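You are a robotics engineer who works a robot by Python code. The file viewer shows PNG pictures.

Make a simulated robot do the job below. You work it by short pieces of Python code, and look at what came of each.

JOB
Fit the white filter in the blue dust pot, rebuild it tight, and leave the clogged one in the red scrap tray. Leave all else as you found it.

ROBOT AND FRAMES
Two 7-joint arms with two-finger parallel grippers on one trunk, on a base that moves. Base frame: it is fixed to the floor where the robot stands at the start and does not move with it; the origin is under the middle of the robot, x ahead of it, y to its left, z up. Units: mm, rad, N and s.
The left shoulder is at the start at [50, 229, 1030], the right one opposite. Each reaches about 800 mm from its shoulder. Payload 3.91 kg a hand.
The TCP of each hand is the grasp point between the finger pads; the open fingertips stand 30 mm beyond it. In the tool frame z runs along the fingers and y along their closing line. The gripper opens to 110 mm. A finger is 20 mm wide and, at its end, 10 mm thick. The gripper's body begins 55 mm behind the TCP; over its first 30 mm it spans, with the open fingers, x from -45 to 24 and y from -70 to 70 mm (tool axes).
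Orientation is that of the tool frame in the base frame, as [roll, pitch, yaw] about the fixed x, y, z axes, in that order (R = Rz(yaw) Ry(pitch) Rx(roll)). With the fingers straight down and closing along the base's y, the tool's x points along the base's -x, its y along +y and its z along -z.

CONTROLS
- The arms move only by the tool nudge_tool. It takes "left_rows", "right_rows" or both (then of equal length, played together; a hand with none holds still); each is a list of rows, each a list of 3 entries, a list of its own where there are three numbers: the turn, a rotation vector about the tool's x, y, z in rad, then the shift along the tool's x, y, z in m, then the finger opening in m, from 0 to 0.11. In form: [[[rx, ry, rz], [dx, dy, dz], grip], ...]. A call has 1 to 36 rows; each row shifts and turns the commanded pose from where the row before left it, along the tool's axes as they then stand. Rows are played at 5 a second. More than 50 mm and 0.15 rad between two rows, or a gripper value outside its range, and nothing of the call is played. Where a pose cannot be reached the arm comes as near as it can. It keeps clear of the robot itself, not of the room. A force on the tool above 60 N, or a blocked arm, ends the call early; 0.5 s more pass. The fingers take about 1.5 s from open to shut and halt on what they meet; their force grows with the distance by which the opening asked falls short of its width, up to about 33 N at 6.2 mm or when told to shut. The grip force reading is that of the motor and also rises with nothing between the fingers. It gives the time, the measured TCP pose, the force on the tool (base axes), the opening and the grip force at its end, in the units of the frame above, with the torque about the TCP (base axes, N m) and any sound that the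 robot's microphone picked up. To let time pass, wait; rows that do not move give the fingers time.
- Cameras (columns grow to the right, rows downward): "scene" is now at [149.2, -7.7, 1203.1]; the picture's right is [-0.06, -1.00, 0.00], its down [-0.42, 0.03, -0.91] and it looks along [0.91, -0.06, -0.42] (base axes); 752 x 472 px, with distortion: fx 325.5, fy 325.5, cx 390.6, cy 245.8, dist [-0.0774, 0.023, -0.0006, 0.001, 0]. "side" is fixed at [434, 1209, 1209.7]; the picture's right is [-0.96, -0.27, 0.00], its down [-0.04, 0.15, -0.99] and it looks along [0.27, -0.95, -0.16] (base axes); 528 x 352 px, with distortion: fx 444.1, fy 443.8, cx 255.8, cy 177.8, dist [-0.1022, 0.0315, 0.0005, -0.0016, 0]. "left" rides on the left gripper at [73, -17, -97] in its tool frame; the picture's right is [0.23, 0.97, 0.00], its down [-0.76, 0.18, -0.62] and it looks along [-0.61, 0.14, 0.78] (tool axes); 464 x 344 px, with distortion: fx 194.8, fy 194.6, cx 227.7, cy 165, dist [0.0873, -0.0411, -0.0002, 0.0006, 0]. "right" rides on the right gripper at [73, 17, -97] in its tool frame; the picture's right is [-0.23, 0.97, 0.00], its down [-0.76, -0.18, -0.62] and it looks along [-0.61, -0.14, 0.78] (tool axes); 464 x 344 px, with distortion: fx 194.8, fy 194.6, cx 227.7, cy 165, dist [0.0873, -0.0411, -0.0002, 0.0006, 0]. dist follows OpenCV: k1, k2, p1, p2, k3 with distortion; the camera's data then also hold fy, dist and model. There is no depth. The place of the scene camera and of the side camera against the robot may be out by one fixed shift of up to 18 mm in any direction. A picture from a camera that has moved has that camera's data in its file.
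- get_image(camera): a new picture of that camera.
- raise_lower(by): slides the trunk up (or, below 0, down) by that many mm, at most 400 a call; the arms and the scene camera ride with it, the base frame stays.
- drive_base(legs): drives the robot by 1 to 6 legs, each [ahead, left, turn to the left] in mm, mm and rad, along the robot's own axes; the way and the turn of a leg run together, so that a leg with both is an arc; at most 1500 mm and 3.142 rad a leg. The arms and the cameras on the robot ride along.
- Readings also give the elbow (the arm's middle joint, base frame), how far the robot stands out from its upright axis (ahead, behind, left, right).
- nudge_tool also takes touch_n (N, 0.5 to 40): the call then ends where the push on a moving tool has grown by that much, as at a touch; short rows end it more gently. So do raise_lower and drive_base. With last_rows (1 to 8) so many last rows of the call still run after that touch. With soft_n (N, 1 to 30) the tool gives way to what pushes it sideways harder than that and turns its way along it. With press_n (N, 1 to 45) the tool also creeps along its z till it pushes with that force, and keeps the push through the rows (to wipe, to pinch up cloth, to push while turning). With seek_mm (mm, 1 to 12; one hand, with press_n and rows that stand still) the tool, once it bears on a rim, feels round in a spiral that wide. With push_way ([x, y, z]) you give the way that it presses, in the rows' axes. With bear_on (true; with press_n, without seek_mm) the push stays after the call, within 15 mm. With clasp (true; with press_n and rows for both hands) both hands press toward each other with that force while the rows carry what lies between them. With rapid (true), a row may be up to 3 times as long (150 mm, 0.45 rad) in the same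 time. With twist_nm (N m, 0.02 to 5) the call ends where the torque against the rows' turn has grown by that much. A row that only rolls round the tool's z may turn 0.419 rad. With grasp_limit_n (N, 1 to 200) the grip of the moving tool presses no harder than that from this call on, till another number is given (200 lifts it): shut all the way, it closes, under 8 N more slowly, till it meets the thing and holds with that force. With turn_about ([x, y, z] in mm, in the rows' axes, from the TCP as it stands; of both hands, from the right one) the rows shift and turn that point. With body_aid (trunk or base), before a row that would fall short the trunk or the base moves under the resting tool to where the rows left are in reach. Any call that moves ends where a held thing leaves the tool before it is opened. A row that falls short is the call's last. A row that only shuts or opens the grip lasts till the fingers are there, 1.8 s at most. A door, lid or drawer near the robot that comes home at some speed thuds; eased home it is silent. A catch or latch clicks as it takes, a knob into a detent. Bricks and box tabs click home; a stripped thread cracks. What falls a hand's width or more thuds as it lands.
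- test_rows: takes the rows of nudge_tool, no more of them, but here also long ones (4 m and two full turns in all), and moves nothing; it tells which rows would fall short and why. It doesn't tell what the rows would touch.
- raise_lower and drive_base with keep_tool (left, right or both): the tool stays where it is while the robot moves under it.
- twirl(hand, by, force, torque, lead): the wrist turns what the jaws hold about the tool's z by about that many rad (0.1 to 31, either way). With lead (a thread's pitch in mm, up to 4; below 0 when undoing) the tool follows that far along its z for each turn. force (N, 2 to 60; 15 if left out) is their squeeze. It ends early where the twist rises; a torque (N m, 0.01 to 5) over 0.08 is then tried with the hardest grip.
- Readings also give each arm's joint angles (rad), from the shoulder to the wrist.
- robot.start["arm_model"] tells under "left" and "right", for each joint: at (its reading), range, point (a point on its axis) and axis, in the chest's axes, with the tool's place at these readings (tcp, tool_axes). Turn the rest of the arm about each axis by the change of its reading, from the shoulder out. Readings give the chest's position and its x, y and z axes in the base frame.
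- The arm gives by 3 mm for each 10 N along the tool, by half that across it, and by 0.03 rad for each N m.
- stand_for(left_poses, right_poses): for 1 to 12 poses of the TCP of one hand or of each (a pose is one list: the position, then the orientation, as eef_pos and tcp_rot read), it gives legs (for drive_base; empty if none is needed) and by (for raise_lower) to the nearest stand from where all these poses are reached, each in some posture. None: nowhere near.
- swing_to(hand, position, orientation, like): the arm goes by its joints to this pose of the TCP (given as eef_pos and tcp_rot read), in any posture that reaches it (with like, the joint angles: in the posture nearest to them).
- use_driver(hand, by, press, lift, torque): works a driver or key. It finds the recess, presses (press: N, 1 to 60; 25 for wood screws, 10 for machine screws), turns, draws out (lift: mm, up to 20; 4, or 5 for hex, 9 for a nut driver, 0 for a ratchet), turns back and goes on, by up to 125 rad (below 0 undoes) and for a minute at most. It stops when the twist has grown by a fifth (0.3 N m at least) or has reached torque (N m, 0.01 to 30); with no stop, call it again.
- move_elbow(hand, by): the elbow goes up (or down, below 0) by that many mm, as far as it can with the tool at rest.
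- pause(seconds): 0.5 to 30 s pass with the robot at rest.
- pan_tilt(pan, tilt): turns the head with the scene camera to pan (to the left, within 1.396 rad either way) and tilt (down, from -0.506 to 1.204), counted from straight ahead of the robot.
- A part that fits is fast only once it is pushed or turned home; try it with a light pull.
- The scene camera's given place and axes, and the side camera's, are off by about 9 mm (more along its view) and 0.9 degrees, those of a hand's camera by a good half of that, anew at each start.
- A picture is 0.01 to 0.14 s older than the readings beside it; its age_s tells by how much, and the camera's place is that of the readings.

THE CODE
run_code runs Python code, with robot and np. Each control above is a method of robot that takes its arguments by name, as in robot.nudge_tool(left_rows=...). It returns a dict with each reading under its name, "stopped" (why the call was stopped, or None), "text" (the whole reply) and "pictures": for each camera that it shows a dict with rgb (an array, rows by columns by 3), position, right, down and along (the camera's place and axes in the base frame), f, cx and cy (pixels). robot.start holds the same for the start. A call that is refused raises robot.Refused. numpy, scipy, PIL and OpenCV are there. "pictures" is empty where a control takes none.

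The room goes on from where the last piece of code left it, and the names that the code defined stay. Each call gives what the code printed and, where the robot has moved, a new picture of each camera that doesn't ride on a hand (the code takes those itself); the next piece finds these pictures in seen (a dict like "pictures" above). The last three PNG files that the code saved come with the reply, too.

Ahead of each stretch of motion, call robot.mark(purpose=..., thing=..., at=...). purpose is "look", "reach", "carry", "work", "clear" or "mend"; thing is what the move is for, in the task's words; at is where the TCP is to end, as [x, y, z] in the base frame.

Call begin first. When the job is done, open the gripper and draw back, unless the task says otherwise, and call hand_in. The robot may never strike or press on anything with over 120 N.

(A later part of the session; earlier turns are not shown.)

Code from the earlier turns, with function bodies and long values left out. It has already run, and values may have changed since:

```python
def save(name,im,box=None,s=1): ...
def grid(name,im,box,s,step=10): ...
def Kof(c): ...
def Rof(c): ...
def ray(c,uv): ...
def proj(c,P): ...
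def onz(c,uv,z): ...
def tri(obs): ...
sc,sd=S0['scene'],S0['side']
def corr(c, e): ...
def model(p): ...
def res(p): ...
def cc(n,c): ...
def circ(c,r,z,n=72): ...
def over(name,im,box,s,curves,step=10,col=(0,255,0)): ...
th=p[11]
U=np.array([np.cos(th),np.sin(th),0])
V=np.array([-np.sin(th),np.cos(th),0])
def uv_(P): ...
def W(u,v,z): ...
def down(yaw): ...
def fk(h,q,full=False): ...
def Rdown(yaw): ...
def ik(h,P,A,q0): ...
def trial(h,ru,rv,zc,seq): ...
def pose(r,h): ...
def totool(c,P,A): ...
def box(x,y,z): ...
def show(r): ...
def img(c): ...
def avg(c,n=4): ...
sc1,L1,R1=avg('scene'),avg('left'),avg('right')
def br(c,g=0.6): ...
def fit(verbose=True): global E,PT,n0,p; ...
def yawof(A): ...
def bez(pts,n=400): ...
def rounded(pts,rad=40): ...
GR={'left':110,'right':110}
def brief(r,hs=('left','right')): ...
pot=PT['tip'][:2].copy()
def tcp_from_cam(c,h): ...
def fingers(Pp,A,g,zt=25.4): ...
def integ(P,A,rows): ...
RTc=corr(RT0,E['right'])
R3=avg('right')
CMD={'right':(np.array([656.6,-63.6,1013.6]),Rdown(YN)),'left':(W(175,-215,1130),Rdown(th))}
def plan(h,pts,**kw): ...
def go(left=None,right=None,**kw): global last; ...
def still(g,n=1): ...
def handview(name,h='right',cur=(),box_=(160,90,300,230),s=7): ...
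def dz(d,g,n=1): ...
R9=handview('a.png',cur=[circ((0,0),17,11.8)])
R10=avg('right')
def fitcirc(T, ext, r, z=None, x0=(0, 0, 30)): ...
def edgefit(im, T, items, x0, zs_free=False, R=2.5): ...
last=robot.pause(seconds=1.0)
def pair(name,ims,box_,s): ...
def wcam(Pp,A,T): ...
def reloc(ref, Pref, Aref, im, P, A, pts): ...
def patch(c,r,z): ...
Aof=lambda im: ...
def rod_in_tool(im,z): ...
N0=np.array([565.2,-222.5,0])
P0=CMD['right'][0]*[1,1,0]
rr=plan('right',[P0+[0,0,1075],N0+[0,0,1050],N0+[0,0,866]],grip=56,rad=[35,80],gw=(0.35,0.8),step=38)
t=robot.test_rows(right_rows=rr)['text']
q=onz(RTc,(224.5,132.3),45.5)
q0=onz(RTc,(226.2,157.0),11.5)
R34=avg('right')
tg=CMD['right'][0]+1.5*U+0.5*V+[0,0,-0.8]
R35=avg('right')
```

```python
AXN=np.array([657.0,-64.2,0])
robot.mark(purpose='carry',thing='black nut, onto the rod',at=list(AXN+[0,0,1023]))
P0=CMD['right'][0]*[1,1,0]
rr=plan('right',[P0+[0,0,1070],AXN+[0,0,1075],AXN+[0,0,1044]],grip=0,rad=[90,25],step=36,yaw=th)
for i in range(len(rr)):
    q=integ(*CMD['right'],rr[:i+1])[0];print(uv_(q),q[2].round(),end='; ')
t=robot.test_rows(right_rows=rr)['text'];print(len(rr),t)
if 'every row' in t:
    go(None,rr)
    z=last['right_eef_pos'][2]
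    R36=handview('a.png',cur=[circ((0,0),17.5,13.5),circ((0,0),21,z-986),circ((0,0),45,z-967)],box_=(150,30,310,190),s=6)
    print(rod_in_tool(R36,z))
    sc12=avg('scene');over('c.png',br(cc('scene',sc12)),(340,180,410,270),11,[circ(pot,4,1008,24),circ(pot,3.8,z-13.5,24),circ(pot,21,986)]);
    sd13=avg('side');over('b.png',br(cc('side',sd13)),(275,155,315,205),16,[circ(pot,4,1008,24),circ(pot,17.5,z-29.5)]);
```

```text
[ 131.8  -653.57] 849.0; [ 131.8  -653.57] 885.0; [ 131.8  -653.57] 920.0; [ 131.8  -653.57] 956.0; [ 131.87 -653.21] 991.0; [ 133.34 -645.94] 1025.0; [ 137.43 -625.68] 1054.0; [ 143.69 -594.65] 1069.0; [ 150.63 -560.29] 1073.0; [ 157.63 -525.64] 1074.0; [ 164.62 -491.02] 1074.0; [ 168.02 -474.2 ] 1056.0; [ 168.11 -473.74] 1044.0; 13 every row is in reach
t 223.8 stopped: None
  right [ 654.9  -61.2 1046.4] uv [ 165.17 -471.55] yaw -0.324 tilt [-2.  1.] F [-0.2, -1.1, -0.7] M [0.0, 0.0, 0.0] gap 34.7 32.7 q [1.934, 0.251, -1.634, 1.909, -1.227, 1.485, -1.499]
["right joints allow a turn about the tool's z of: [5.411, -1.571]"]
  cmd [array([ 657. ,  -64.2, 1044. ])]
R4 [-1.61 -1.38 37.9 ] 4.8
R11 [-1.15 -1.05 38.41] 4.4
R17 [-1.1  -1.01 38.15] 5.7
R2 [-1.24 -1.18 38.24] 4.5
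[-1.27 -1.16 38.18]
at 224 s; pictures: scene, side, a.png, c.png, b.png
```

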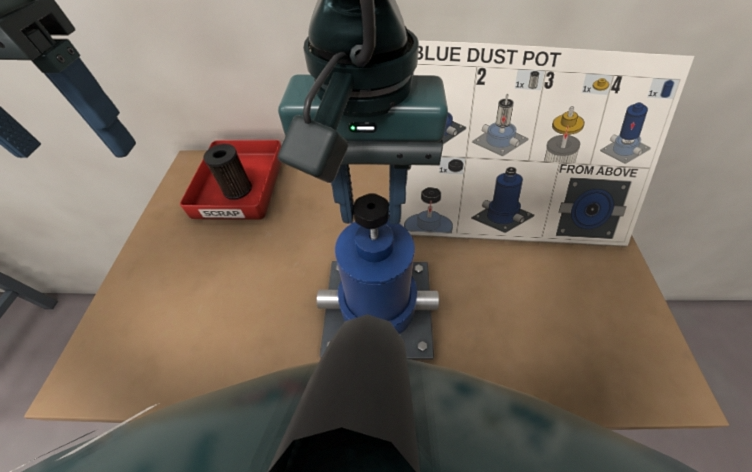

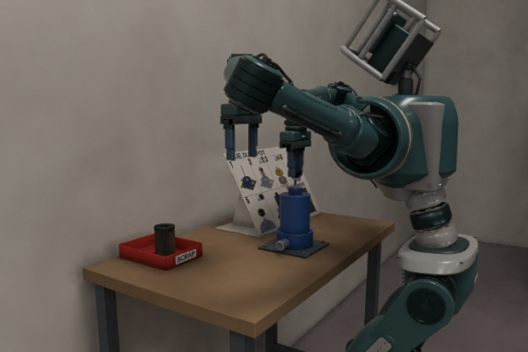

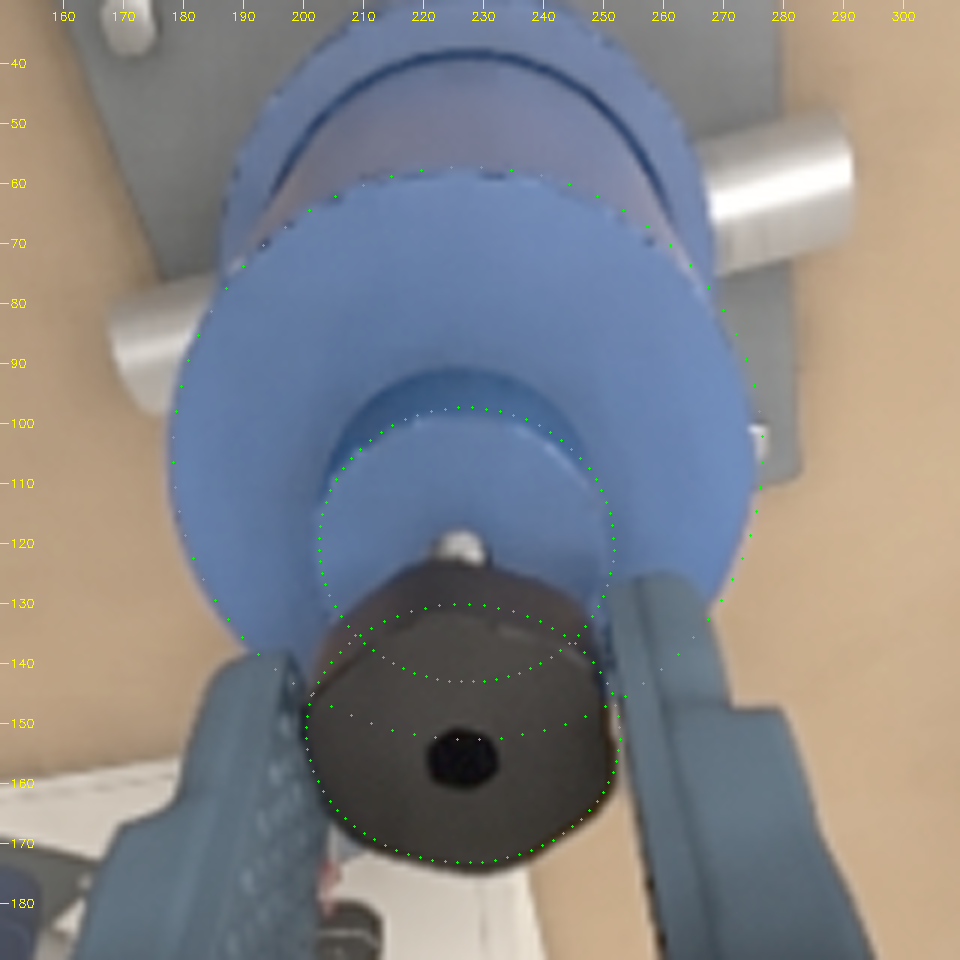

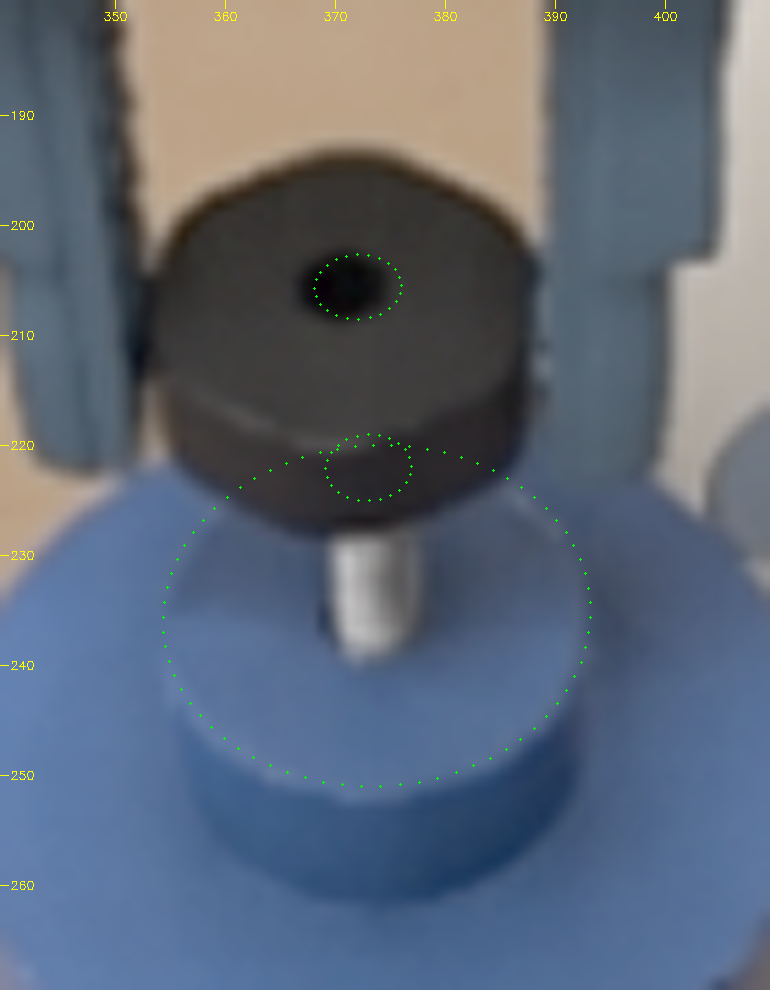

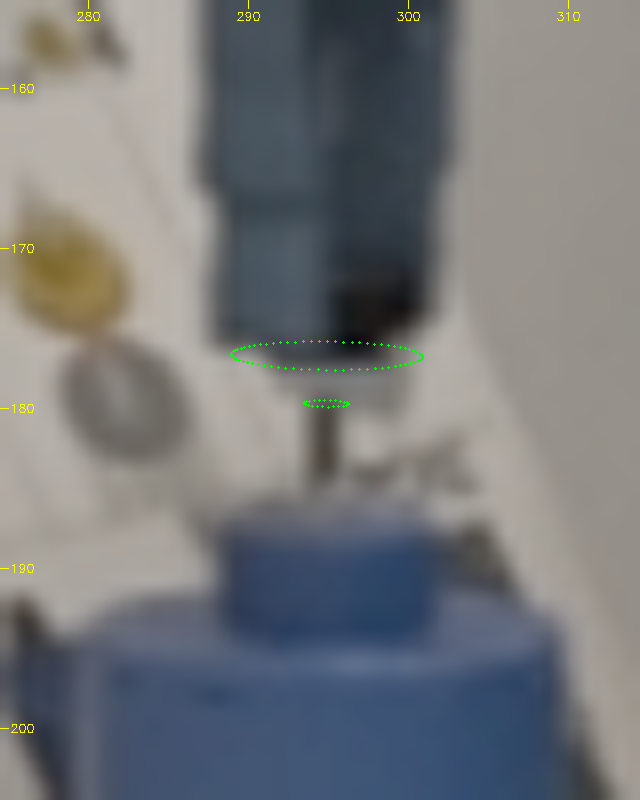

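```python
print(onz(RTc,(226.5,156),13.5))
robot.mark(purpose='work',thing='black nut, onto the thread',at=list(AXN+[0,0,1022]))
rr=[[[0,0,0],[0,-0.001,0.003],0.0]]+dz(1.5,0,6)+dz(2,0,4)+dz(1.5,0,7)
go(None,rr,touch_n=4)
z=last['right_eef_pos'][2]
R37=handview('a.png',cur=[circ((0,0),17.5,13.5),circ((0,0),21,z-986),circ((0,0),45,z-967)],box_=(150,30,310,190),s=6)
print(rod_in_tool(R37,z))
```

```text
[-1.91 -0.56 13.5 ]
t 227.5 stopped: stopped in row 16 (right hand): the force on the tool changed by as much as was asked; the commanded pose now lies on the row's line, as far along as the tool got
  right [ 656.6  -63.8 1022. ] uv [ 167.6  -473.48] yaw -0.324 tilt [-2.  1.] F [-0.3, -0.2, 0.4] M [0.07, 0.02, 0.02] gap 34.7 32.9 q [1.906, 0.251, -1.682, 1.929, -1.271, 1.436, -1.492]
["right joints allow a turn about the tool's z of: [5.411, -1.571]", "stopped in row 16 (right hand): the force on the tool changed by as much as was asked; the commanded pose now lies on the row's line, as far along as the tool got"]
  cmd [array([ 656.6,  -63.8, 1022. ])]
R4 [-0.71 -0.34 12.76] 3.9
R11 [-0.17 -0.   13.92] 4.6
R17 [-0.18 -0.03 13.77] 6.4
R2 [-0.35 -0.07 13.72] 5.0
[-0.35 -0.11 13.54]
at 228 s; pictures: scene, side, a.png
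```

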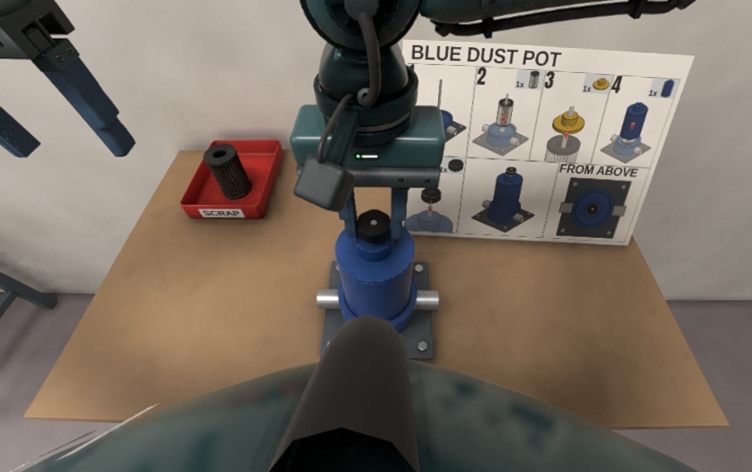

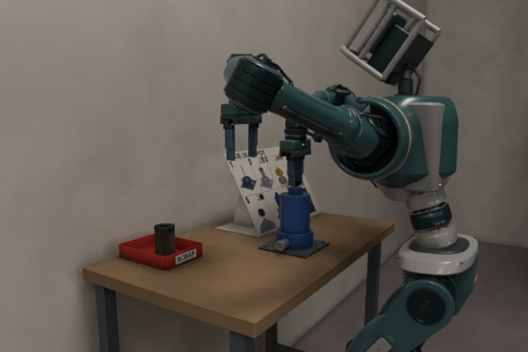

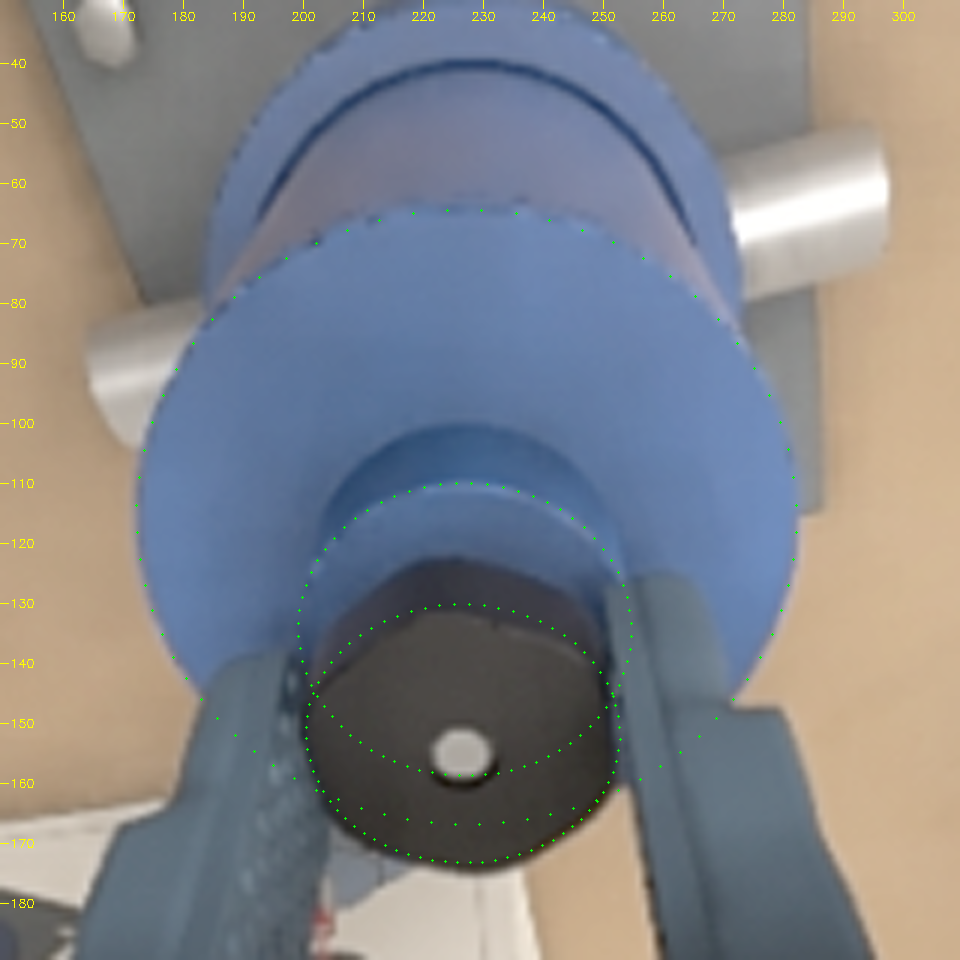

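```python
robot.mark(purpose='work',thing='black nut, screwed down tight',at=list(AXN+[0,0,1016]))
rr=[[[0,0,a_],[0,0,0],0.0] for a_ in [0.15,0.3]+[0.38]*10+[0.3,0.15]]
t=robot.test_rows(right_rows=rr)['text'];print(t)
if 'every row' in t:
    go(None,rr,press_n=4,twist_nm=0.35)
    z=last['right_eef_pos'][2]
    R38=handview('a.png',cur=[circ((0,0),17.5,13.5),circ((0,0),21,z-986)],box_=(170,90,290,190),s=8)
```

```text
every row is in reach
t 230.9 stopped: None
  right [ 655.6  -63.7 1020.7] uv [ 166.62 -473.7 ] yaw 1.270 tilt [3. 0.] F [0.9, 1.7, 4.5] M [-0.03, 0.1, 0.0] gap 34.7 33.3 q [2.431, 0.051, -2.183, 1.932, -0.759, 0.941, 2.878]
["right joints allow a turn about the tool's z of: [0.698, -6.283]"]
  cmd [array([ 655.6,  -63.7, 1020.7])]
at 231 s; pictures: scene, side, a.png
```

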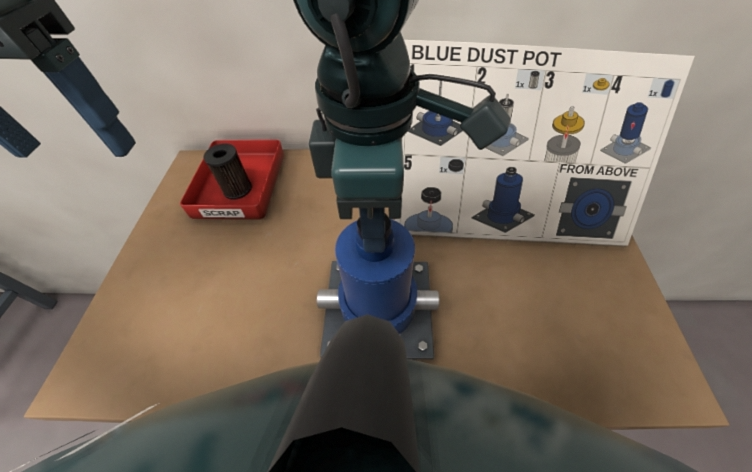

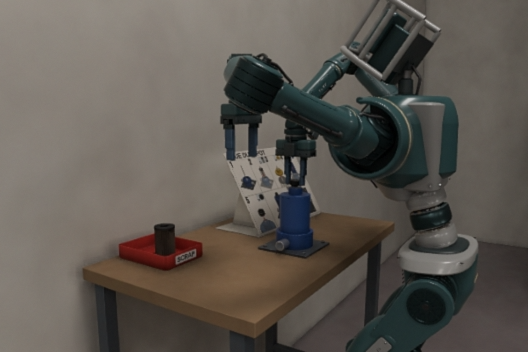

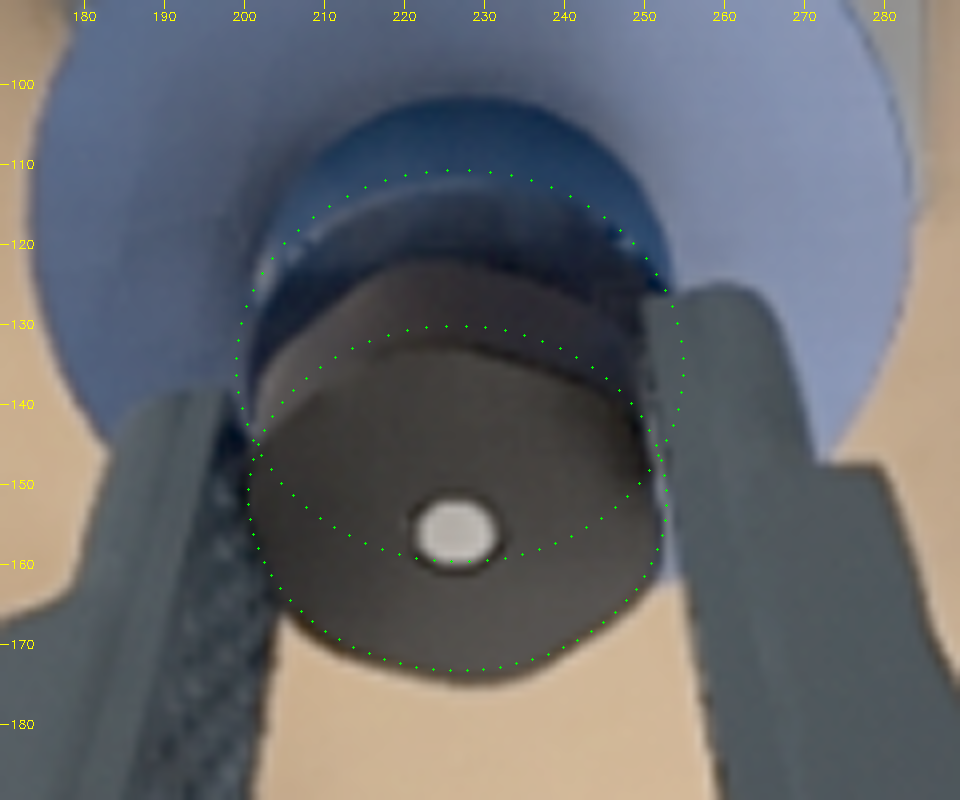

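```python
last=robot.twirl(hand='right',by=26,force=20,torque=0.6,lead=1.5);brief(last,['right'])
z=last['right_eef_pos'][2]
R39=avg('right');pair('a.png',[R39,R3],(170,90,290,190),6)
sc13=avg('scene');pair('b.png',[sc13,sc1],(340,195,410,275),9)
```

```text
t 299.5 stopped: None
  right [ 656.2  -63.9 1017. ] uv [ 167.25 -473.7 ] yaw 0.908 tilt [11. 12.] F [1.0, -0.2, 0.5] M [0.0, 0.02, 0.01] gap 54.1 0.2 q [2.594, -0.087, -2.34, 1.943, -0.464, 0.785, 3.005]
['fingers rolled: 19.199', 'strokes: 7']
at 300 s; pictures: scene, side, a.png, b.png
```

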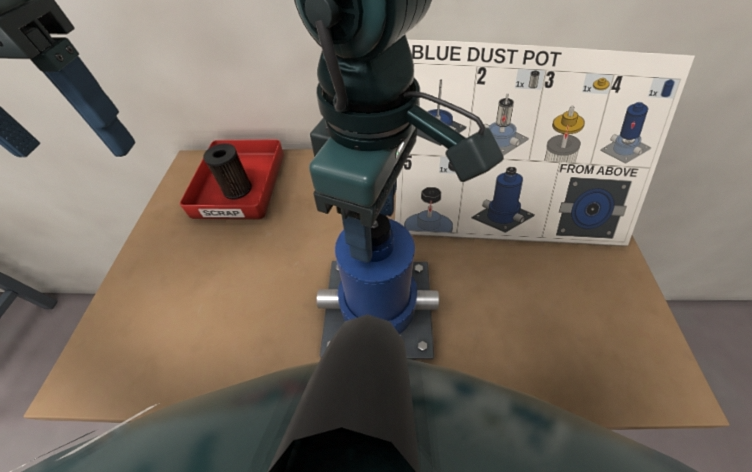

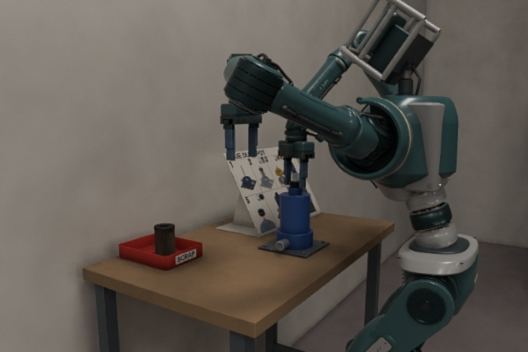

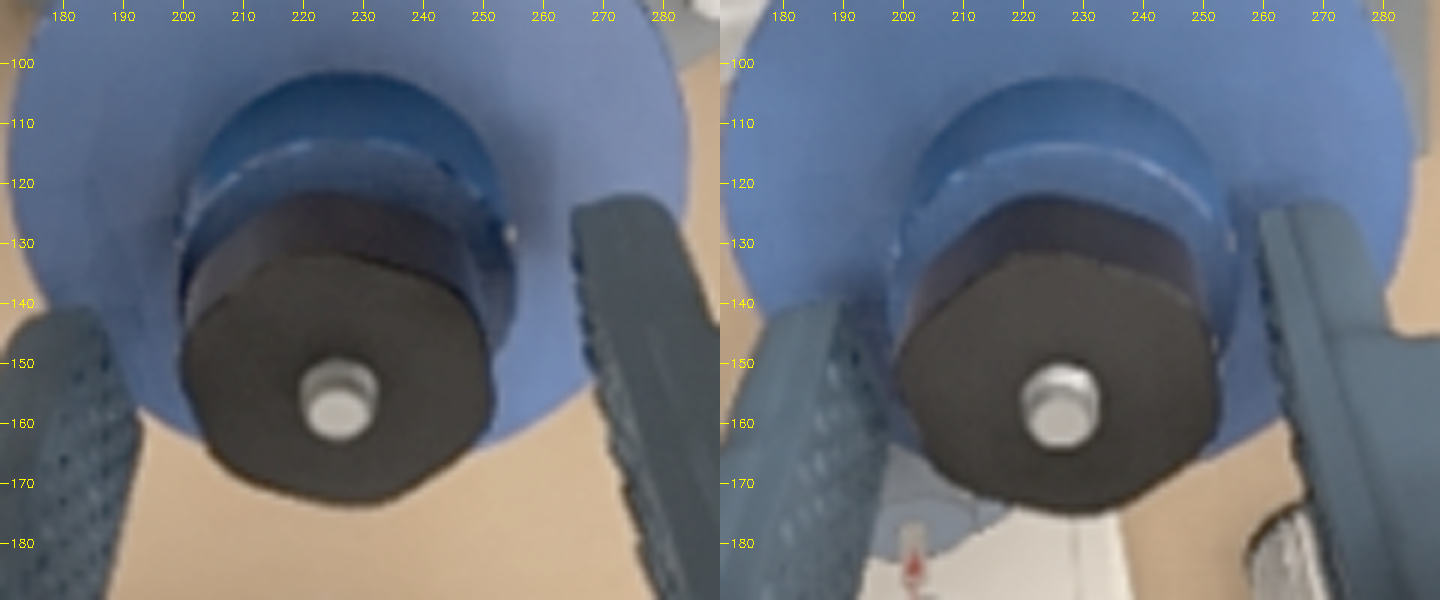

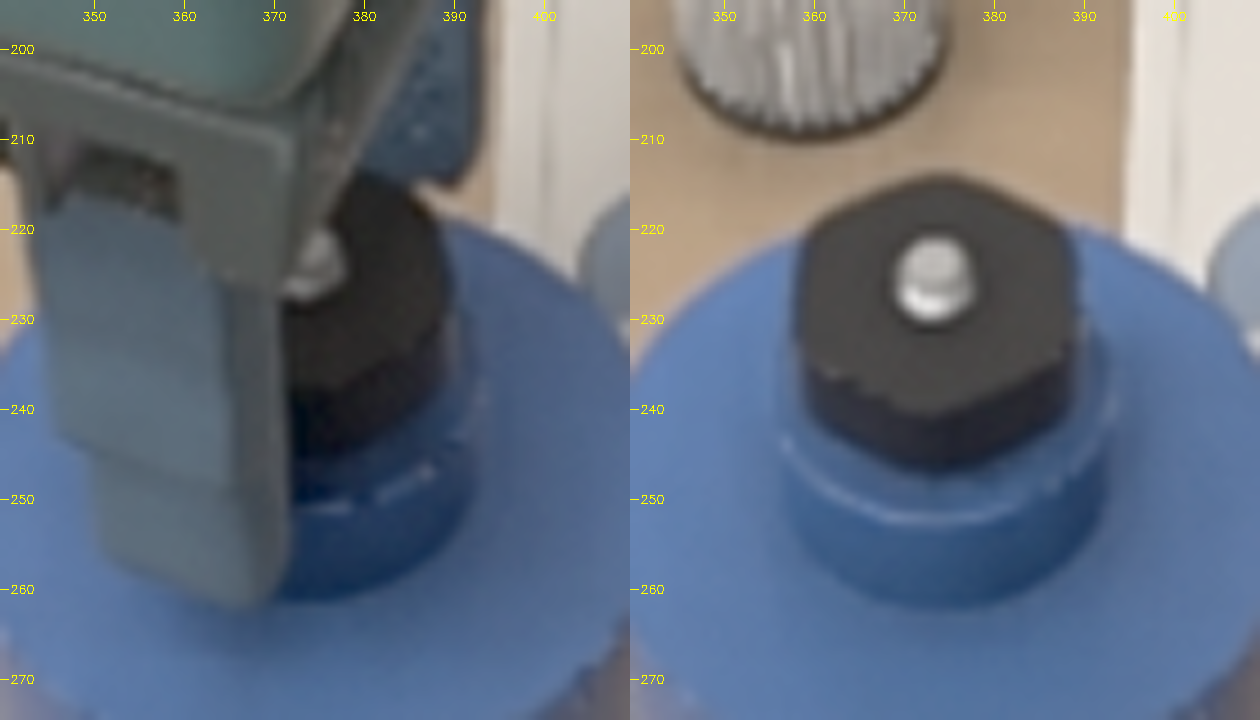

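```python
print(last['text']);print([k for k in last.keys()])
```

```text
time: 299.5
left_eef_pos: [744.8, 179.5, 1120.8]
left_tcp_rot: [-3.136, 0.006, 2.821]
left_contact_force: [0.4, -0.8, 0.5]
left_mean force: [-0.14, 0.06, 0.13]
left_moment: [0.0, 0.01, -0.01]
left_finger_gap: 80.1
left_grip_force: 0.2
left_joint angles: [2.368, 1.121, -1.915, 2.091, -1.094, 1.731, -2.201]
left_elbow: [636.8, 456.2, 1252.6]
right_eef_pos: [656.2, -63.9, 1017.0]
right_tcp_rot: [-3.14, 0.016, -2.234]
right_contact_force: [1.0, -0.2, 0.5]
right_mean force: [0.04, -0.01, 0.34]
right_moment: [0.0, 0.02, 0.01]
right_finger_gap: 54.1
right_grip_force: 0.2
right_joint angles: [2.594, -0.087, -2.34, 1.943, -0.464, 0.785, 3.005]
right_elbow: [487.1, -220.2, 1401.8]
trunk travel left (down, up): [-367.0, 136.0]
robot x, y, heading: [331.8, 28.2, -0.306]
stands out: [398.0, 295.0, 567.0, 295.0]
chest position: [332.0, 27.8, 1146.7]
chest axes: [[0.9519, -0.3065, 0.0], [0.3065, 0.9519, 0.0], [0.0, 0.0, 1.0]]
head pan, tilt: [0.002, 0.949]
fingers rolled: 19.199
strokes: 7
['stopped', 'text', 'time', 'left_eef_pos', 'left_tcp_rot', 'left_contact_force', 'left_mean force', 'left_moment', 'left_finger_gap', 'left_grip_force', 'left_joint angles', 'left_elbow', 'right_eef_pos', 'right_tcp_rot', 'right_contact_force', 'right_mean force', 'right_moment', 'right_finger_gap', 'right_grip_force', 'right_joint angles', 'right_elbow', 'trunk travel left (down, up)', 'robot x, y, heading', 'stands out', 'chest position', 'chest axes', 'head pan, tilt', 'fingers rolled', 'strokes', 'pictures']
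at 300 s; pictures: none, as the robot has not moved
```

```python
Pp,A=pose(last,'right');q=onz(RTc,(226.0,158.5),9);print(q,Pp+A@q)
CMD['right']=(Pp,A);GR['right']=54
rr=[[[0,0,-a_],[0,0,0],0.048] for a_ in [0.2]+[0.4]*7]
st=integ(*CMD['right'],rr)
tg=Pp+A@[q[0],q[1]+0.25,9];tg[2]=1016.3
rr+=plan('right',[tg],start=st,yaw=yawof(A)+np.pi,n=2,grip=46,g0=48)
t=robot.test_rows(right_rows=rr)['text'];print(t)
if 'every row' in t:
    go(None,rr+still(0,2))
    z=last['right_eef_pos'][2]
    R40=handview('a.png',cur=[circ((0,0),4,z-1008,24),circ((0,0),21,z-986)],box_=(170,90,290,190),s=8)
```

```text
[-0.67 -0.56  9.  ] [ 657.15  -63.61 1008.01]
every row is in reach
t 302.6 stopped: None
  right [ 656.1  -63.3 1016.1] uv [ 166.97 -473.16] yaw -2.230 tilt [-6. -2.] F [0.2, 0.3, -0.4] M [0.01, -0.01, -0.01] gap 35.0 33.2 q [2.096, 0.204, -1.878, 1.927, -1.126, 1.243, 0.342]
["right joints allow a turn about the tool's z of: [3.491, -3.491]"]
  cmd [array([ 656.96,  -63.46, 1016.3 ])]
at 303 s; pictures: scene, side, a.png
```

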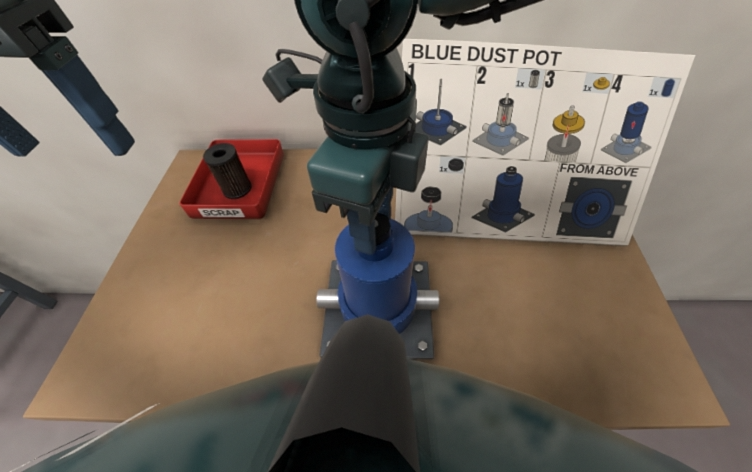

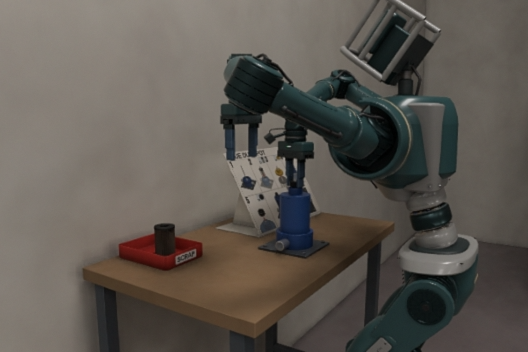

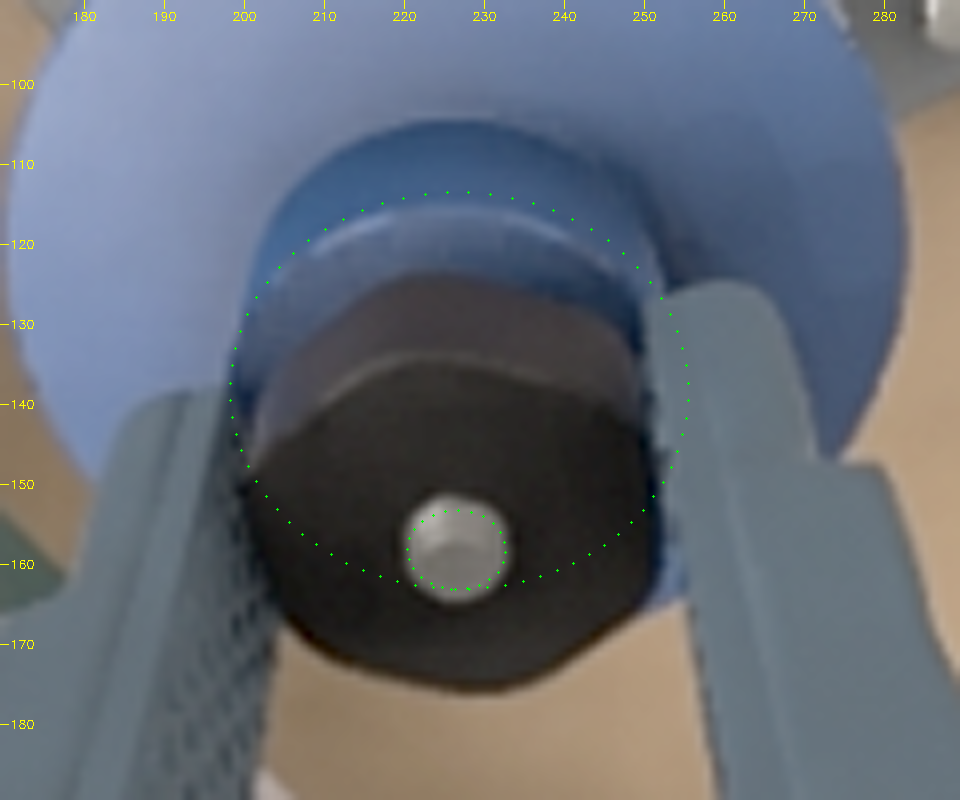

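```python
y0=yawof(pose(last,'right')[1])
rr=[[[0,0,0.09],[0,0,0.09/6.283*0.0015],0.0]]*33
go(None,rr,twist_nm=0.4)
print('turned',(y0-yawof(pose(last,'right')[1]))%(2*np.pi))
R41=avg('right');pair('a.png',[R41,R40],(170,90,290,190),6)
```

```text
t 306.9 stopped: stopped in row 18 (right hand): the torque grew by the amount asked; the commanded pose is now the measured one
  right [ 656.6  -64.1 1015.9] uv [ 167.7  -473.77] yaw 2.495 tilt [-2. -1.] F [-1.5, -2.0, 0.8] M [0.16, -0.13, -0.27] gap 35.0 33.3 q [2.309, 0.113, -2.084, 1.932, -0.918, 1.033, 1.765]
["right joints allow a turn about the tool's z of: [1.92, -4.887]", 'stopped in row 18 (right hand): the torque grew by the amount asked; the commanded pose is now the measured one']
  cmd [array([ 656.6,  -64.1, 1015.9])]
turned 1.5589999999999993
at 307 s; pictures: scene, side, a.png
```

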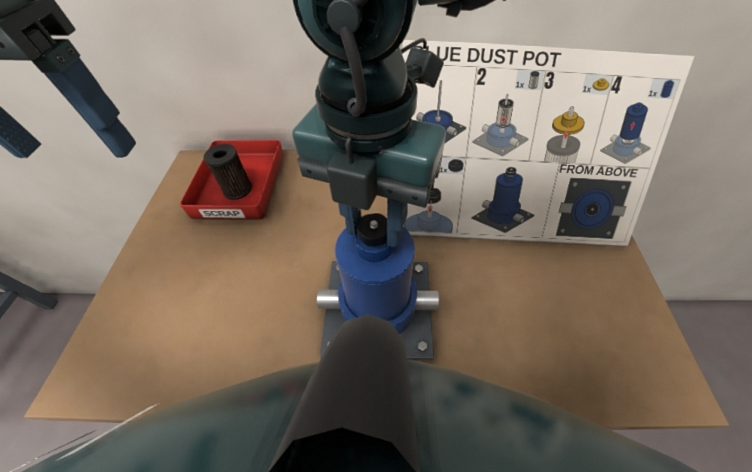

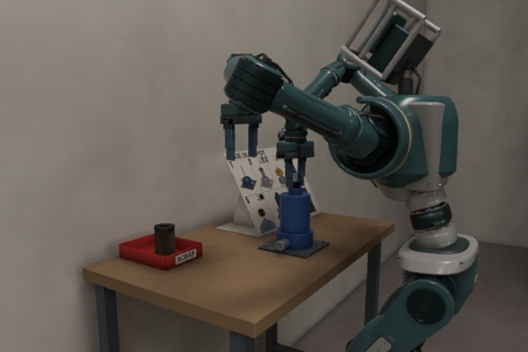

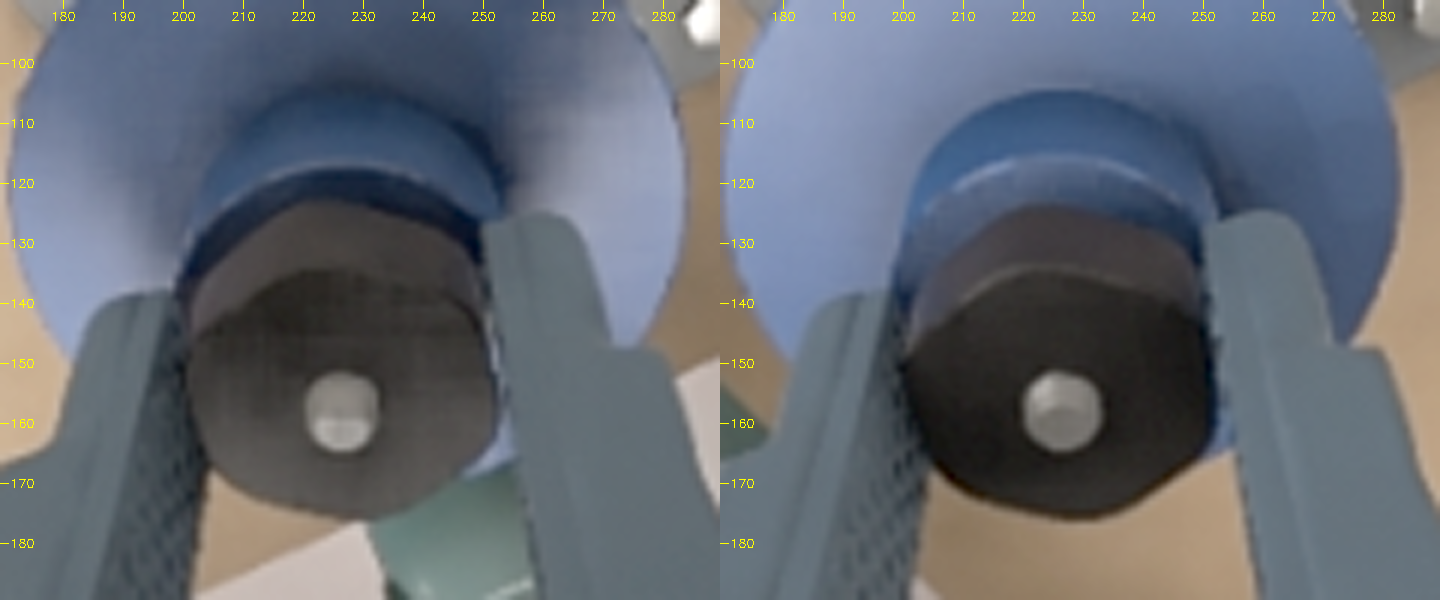

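```python
y0=yawof(pose(last,'right')[1])
go(None,[[[0,0,0.02],[0,0,0],0.0]]*20,twist_nm=0.9)
print('turned',(y0-yawof(pose(last,'right')[1])))
R42=avg('right');pair('a.png',[R42,R41],(170,90,290,190),6)
```

```text
t 312.4 stopped: None
  right [ 656.3  -64.  1015.8] uv [ 167.38 -473.77] yaw 2.128 tilt [-1. -3.] F [-0.3, -2.9, 0.4] M [0.05, -0.07, 0.65] gap 33.9 32.9 q [2.367, 0.077, -2.138, 1.93, -0.843, 0.981, 2.082]
["right joints allow a turn about the tool's z of: [1.396, -5.411]"]
  cmd [array([ 656.6,  -64.1, 1015.9])]
turned 0.367
at 312 s; pictures: scene, side, a.png
```

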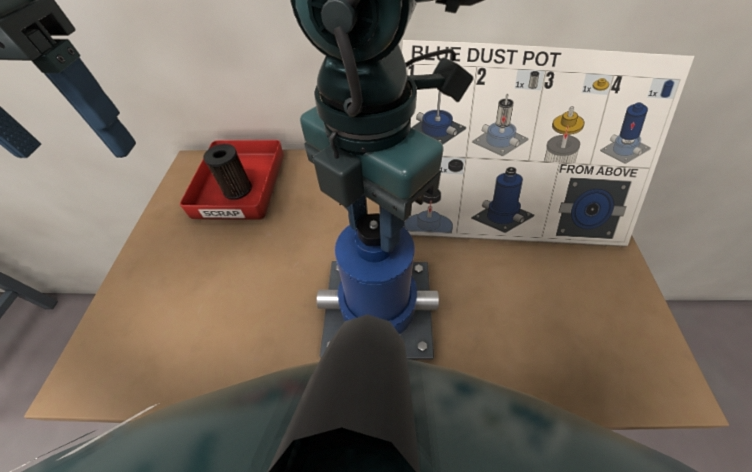

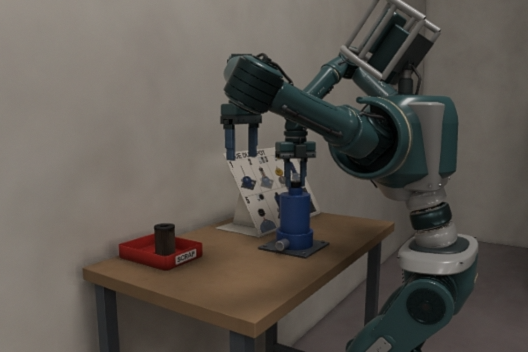

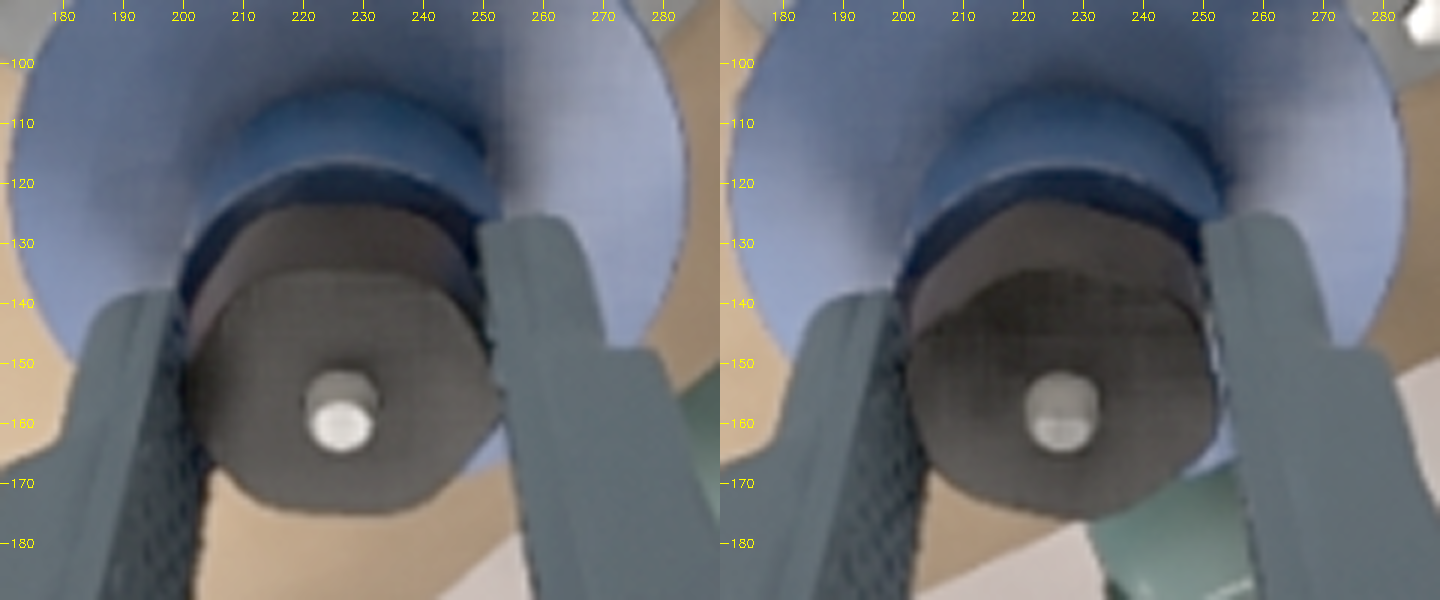

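```python
PK=W(140,-700,1130)
robot.mark(purpose='clear',thing='black nut of the rebuilt dust pot',at=list(PK))
go(None,still(56,1))
P0=CMD['right'][0]*[1,1,0]
rr=plan('right',[P0+[0,0,1110],PK],grip=90,rad=45,gw=(0.2,0.9),step=36)
t=robot.test_rows(right_rows=rr)['text'];print(len(rr),t)
if 'every row' in t:
    go(None,rr)
    scF=avg('scene');sdF=avg('side')
    pair('a.png',[scF,sc1],(310,195,445,365),5)
    pair('b.png',[sdF,sd],(110,140,340,280),3)
    pair('c.png',[scF,sc1],(160,30,700,260),1.6) if False else save('c.png',np.vstack([scF['rgb'][20:380,150:720],sc1['rgb'][20:380,150:720]]),None,1.6)
```

```text
t 313.2 stopped: None
  right [ 655.6  -63.1 1017.1] uv [ 166.43 -473.13] yaw 2.104 tilt [-3.  0.] F [0.3, 0.1, -0.3] M [0.03, -0.02, -0.01] gap 55.7 0.0 q [2.372, 0.075, -2.14, 1.93, -0.836, 0.979, 2.1]
["right joints allow a turn about the tool's z of: [1.396, -5.411]"]
  cmd [array([ 656.6,  -64.1, 1015.9])]
10 every row is in reach
t 315.8 stopped: None
  right [ 558.6 -270.3 1130.1] uv [ 139.21 -700.29] yaw 2.107 tilt [-1. -3.] F [0.4, -0.2, 0.0] M [0.0, -0.04, -0.01] gap 90.0 0.1 q [2.59, 0.963, -2.066, 2.204, -0.92, 1.581, 1.824]
["right joints allow a turn about the tool's z of: [1.396, -5.061]"]
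  cmd [array([ 559.44, -270.28, 1130.  ])]
at 316 s; pictures: scene, side, a.png, b.png, c.png
```

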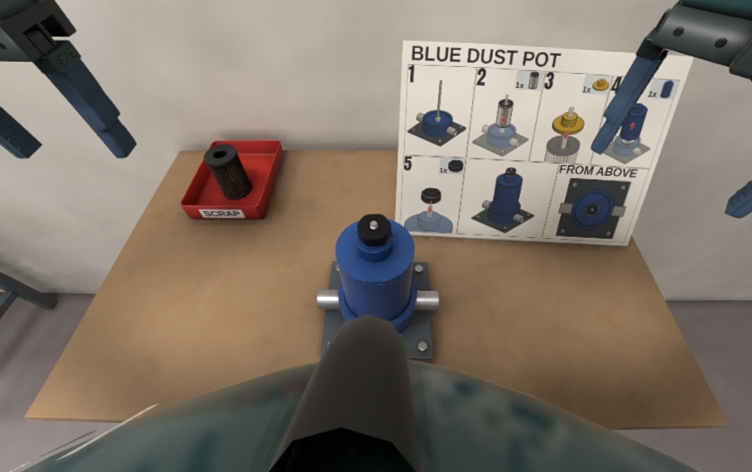

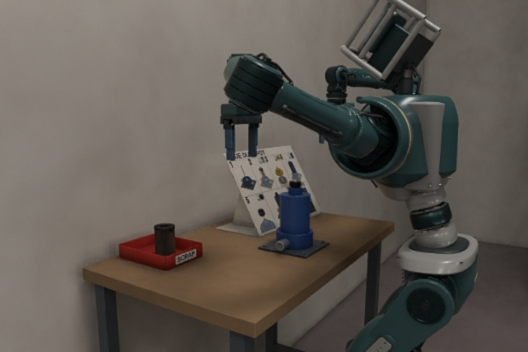

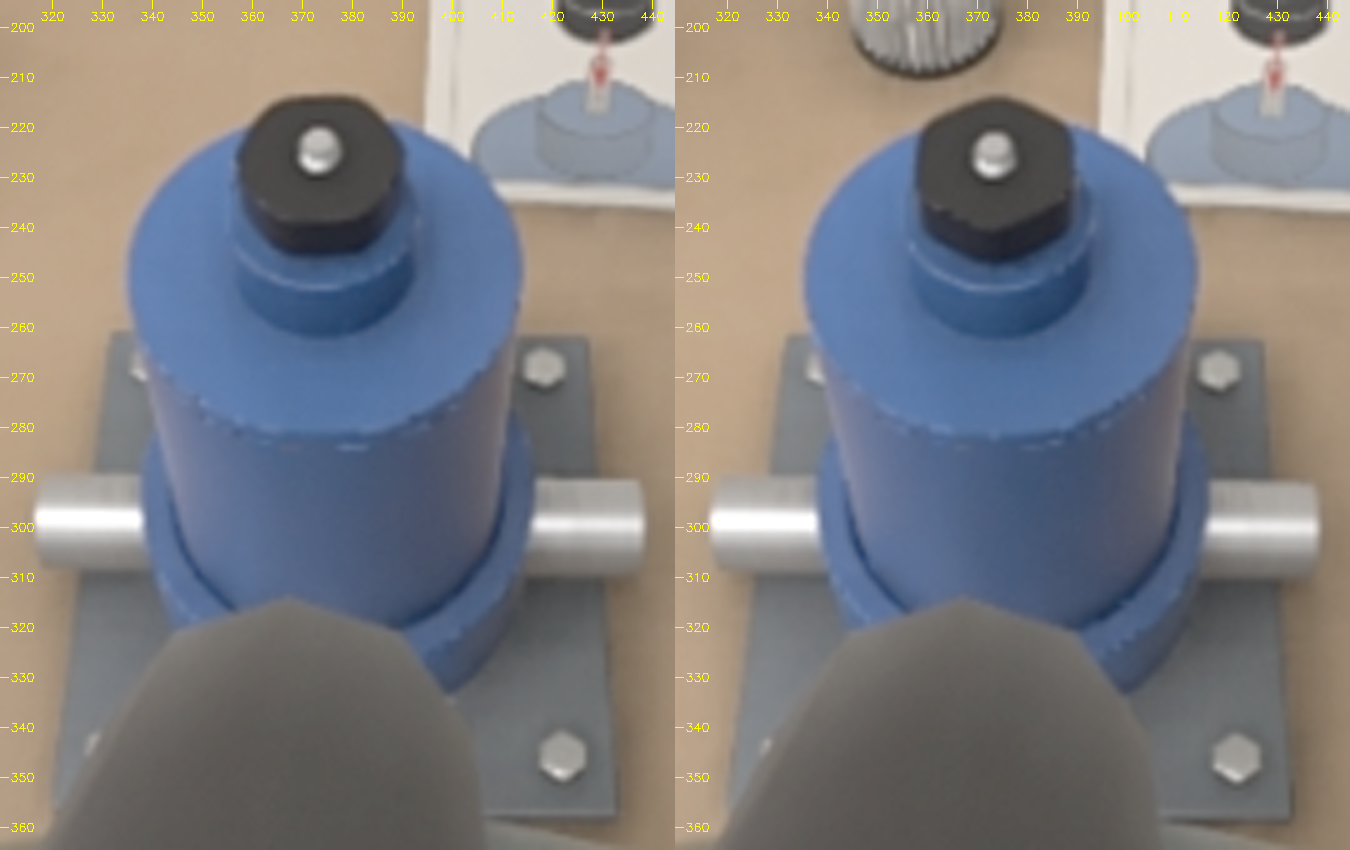

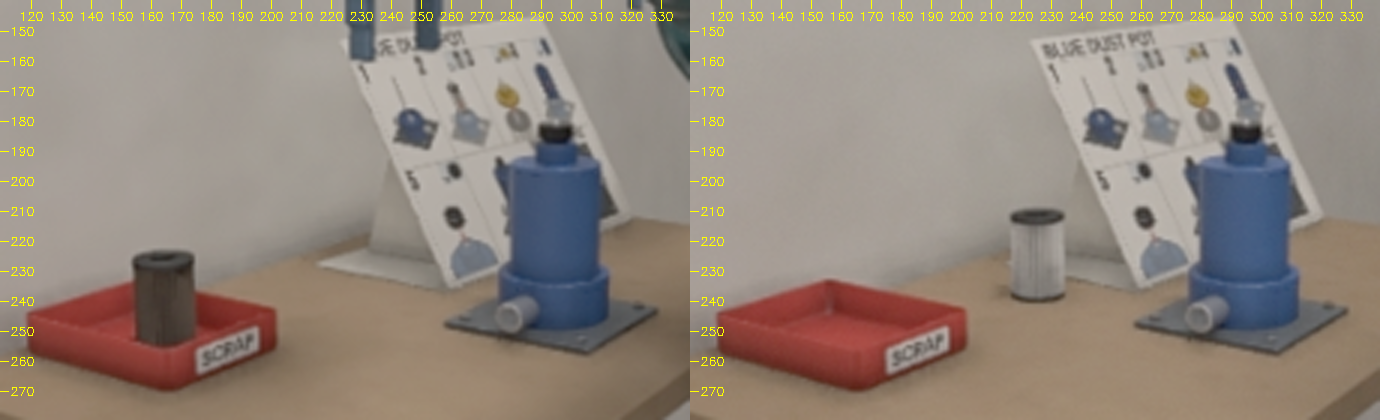

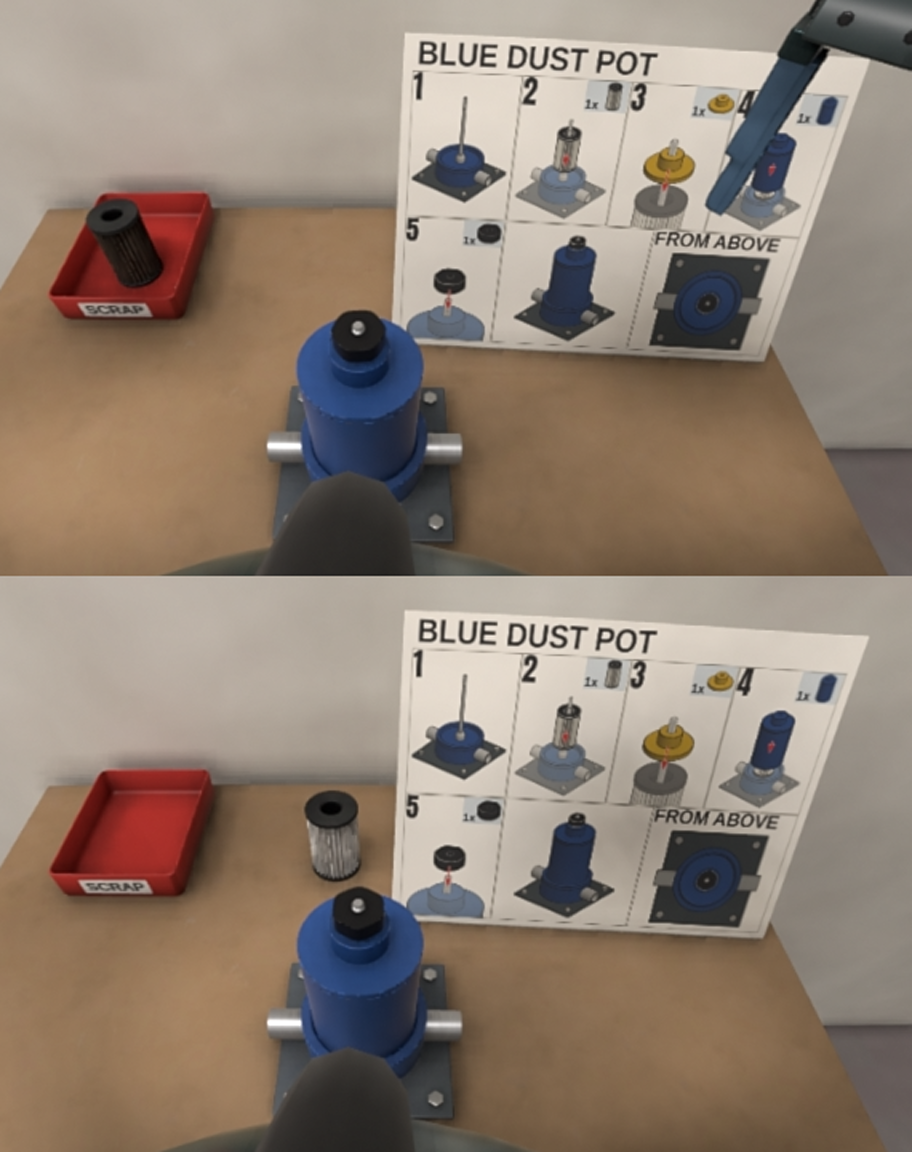

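Request:
hand_in()

```text
Handed in.
```

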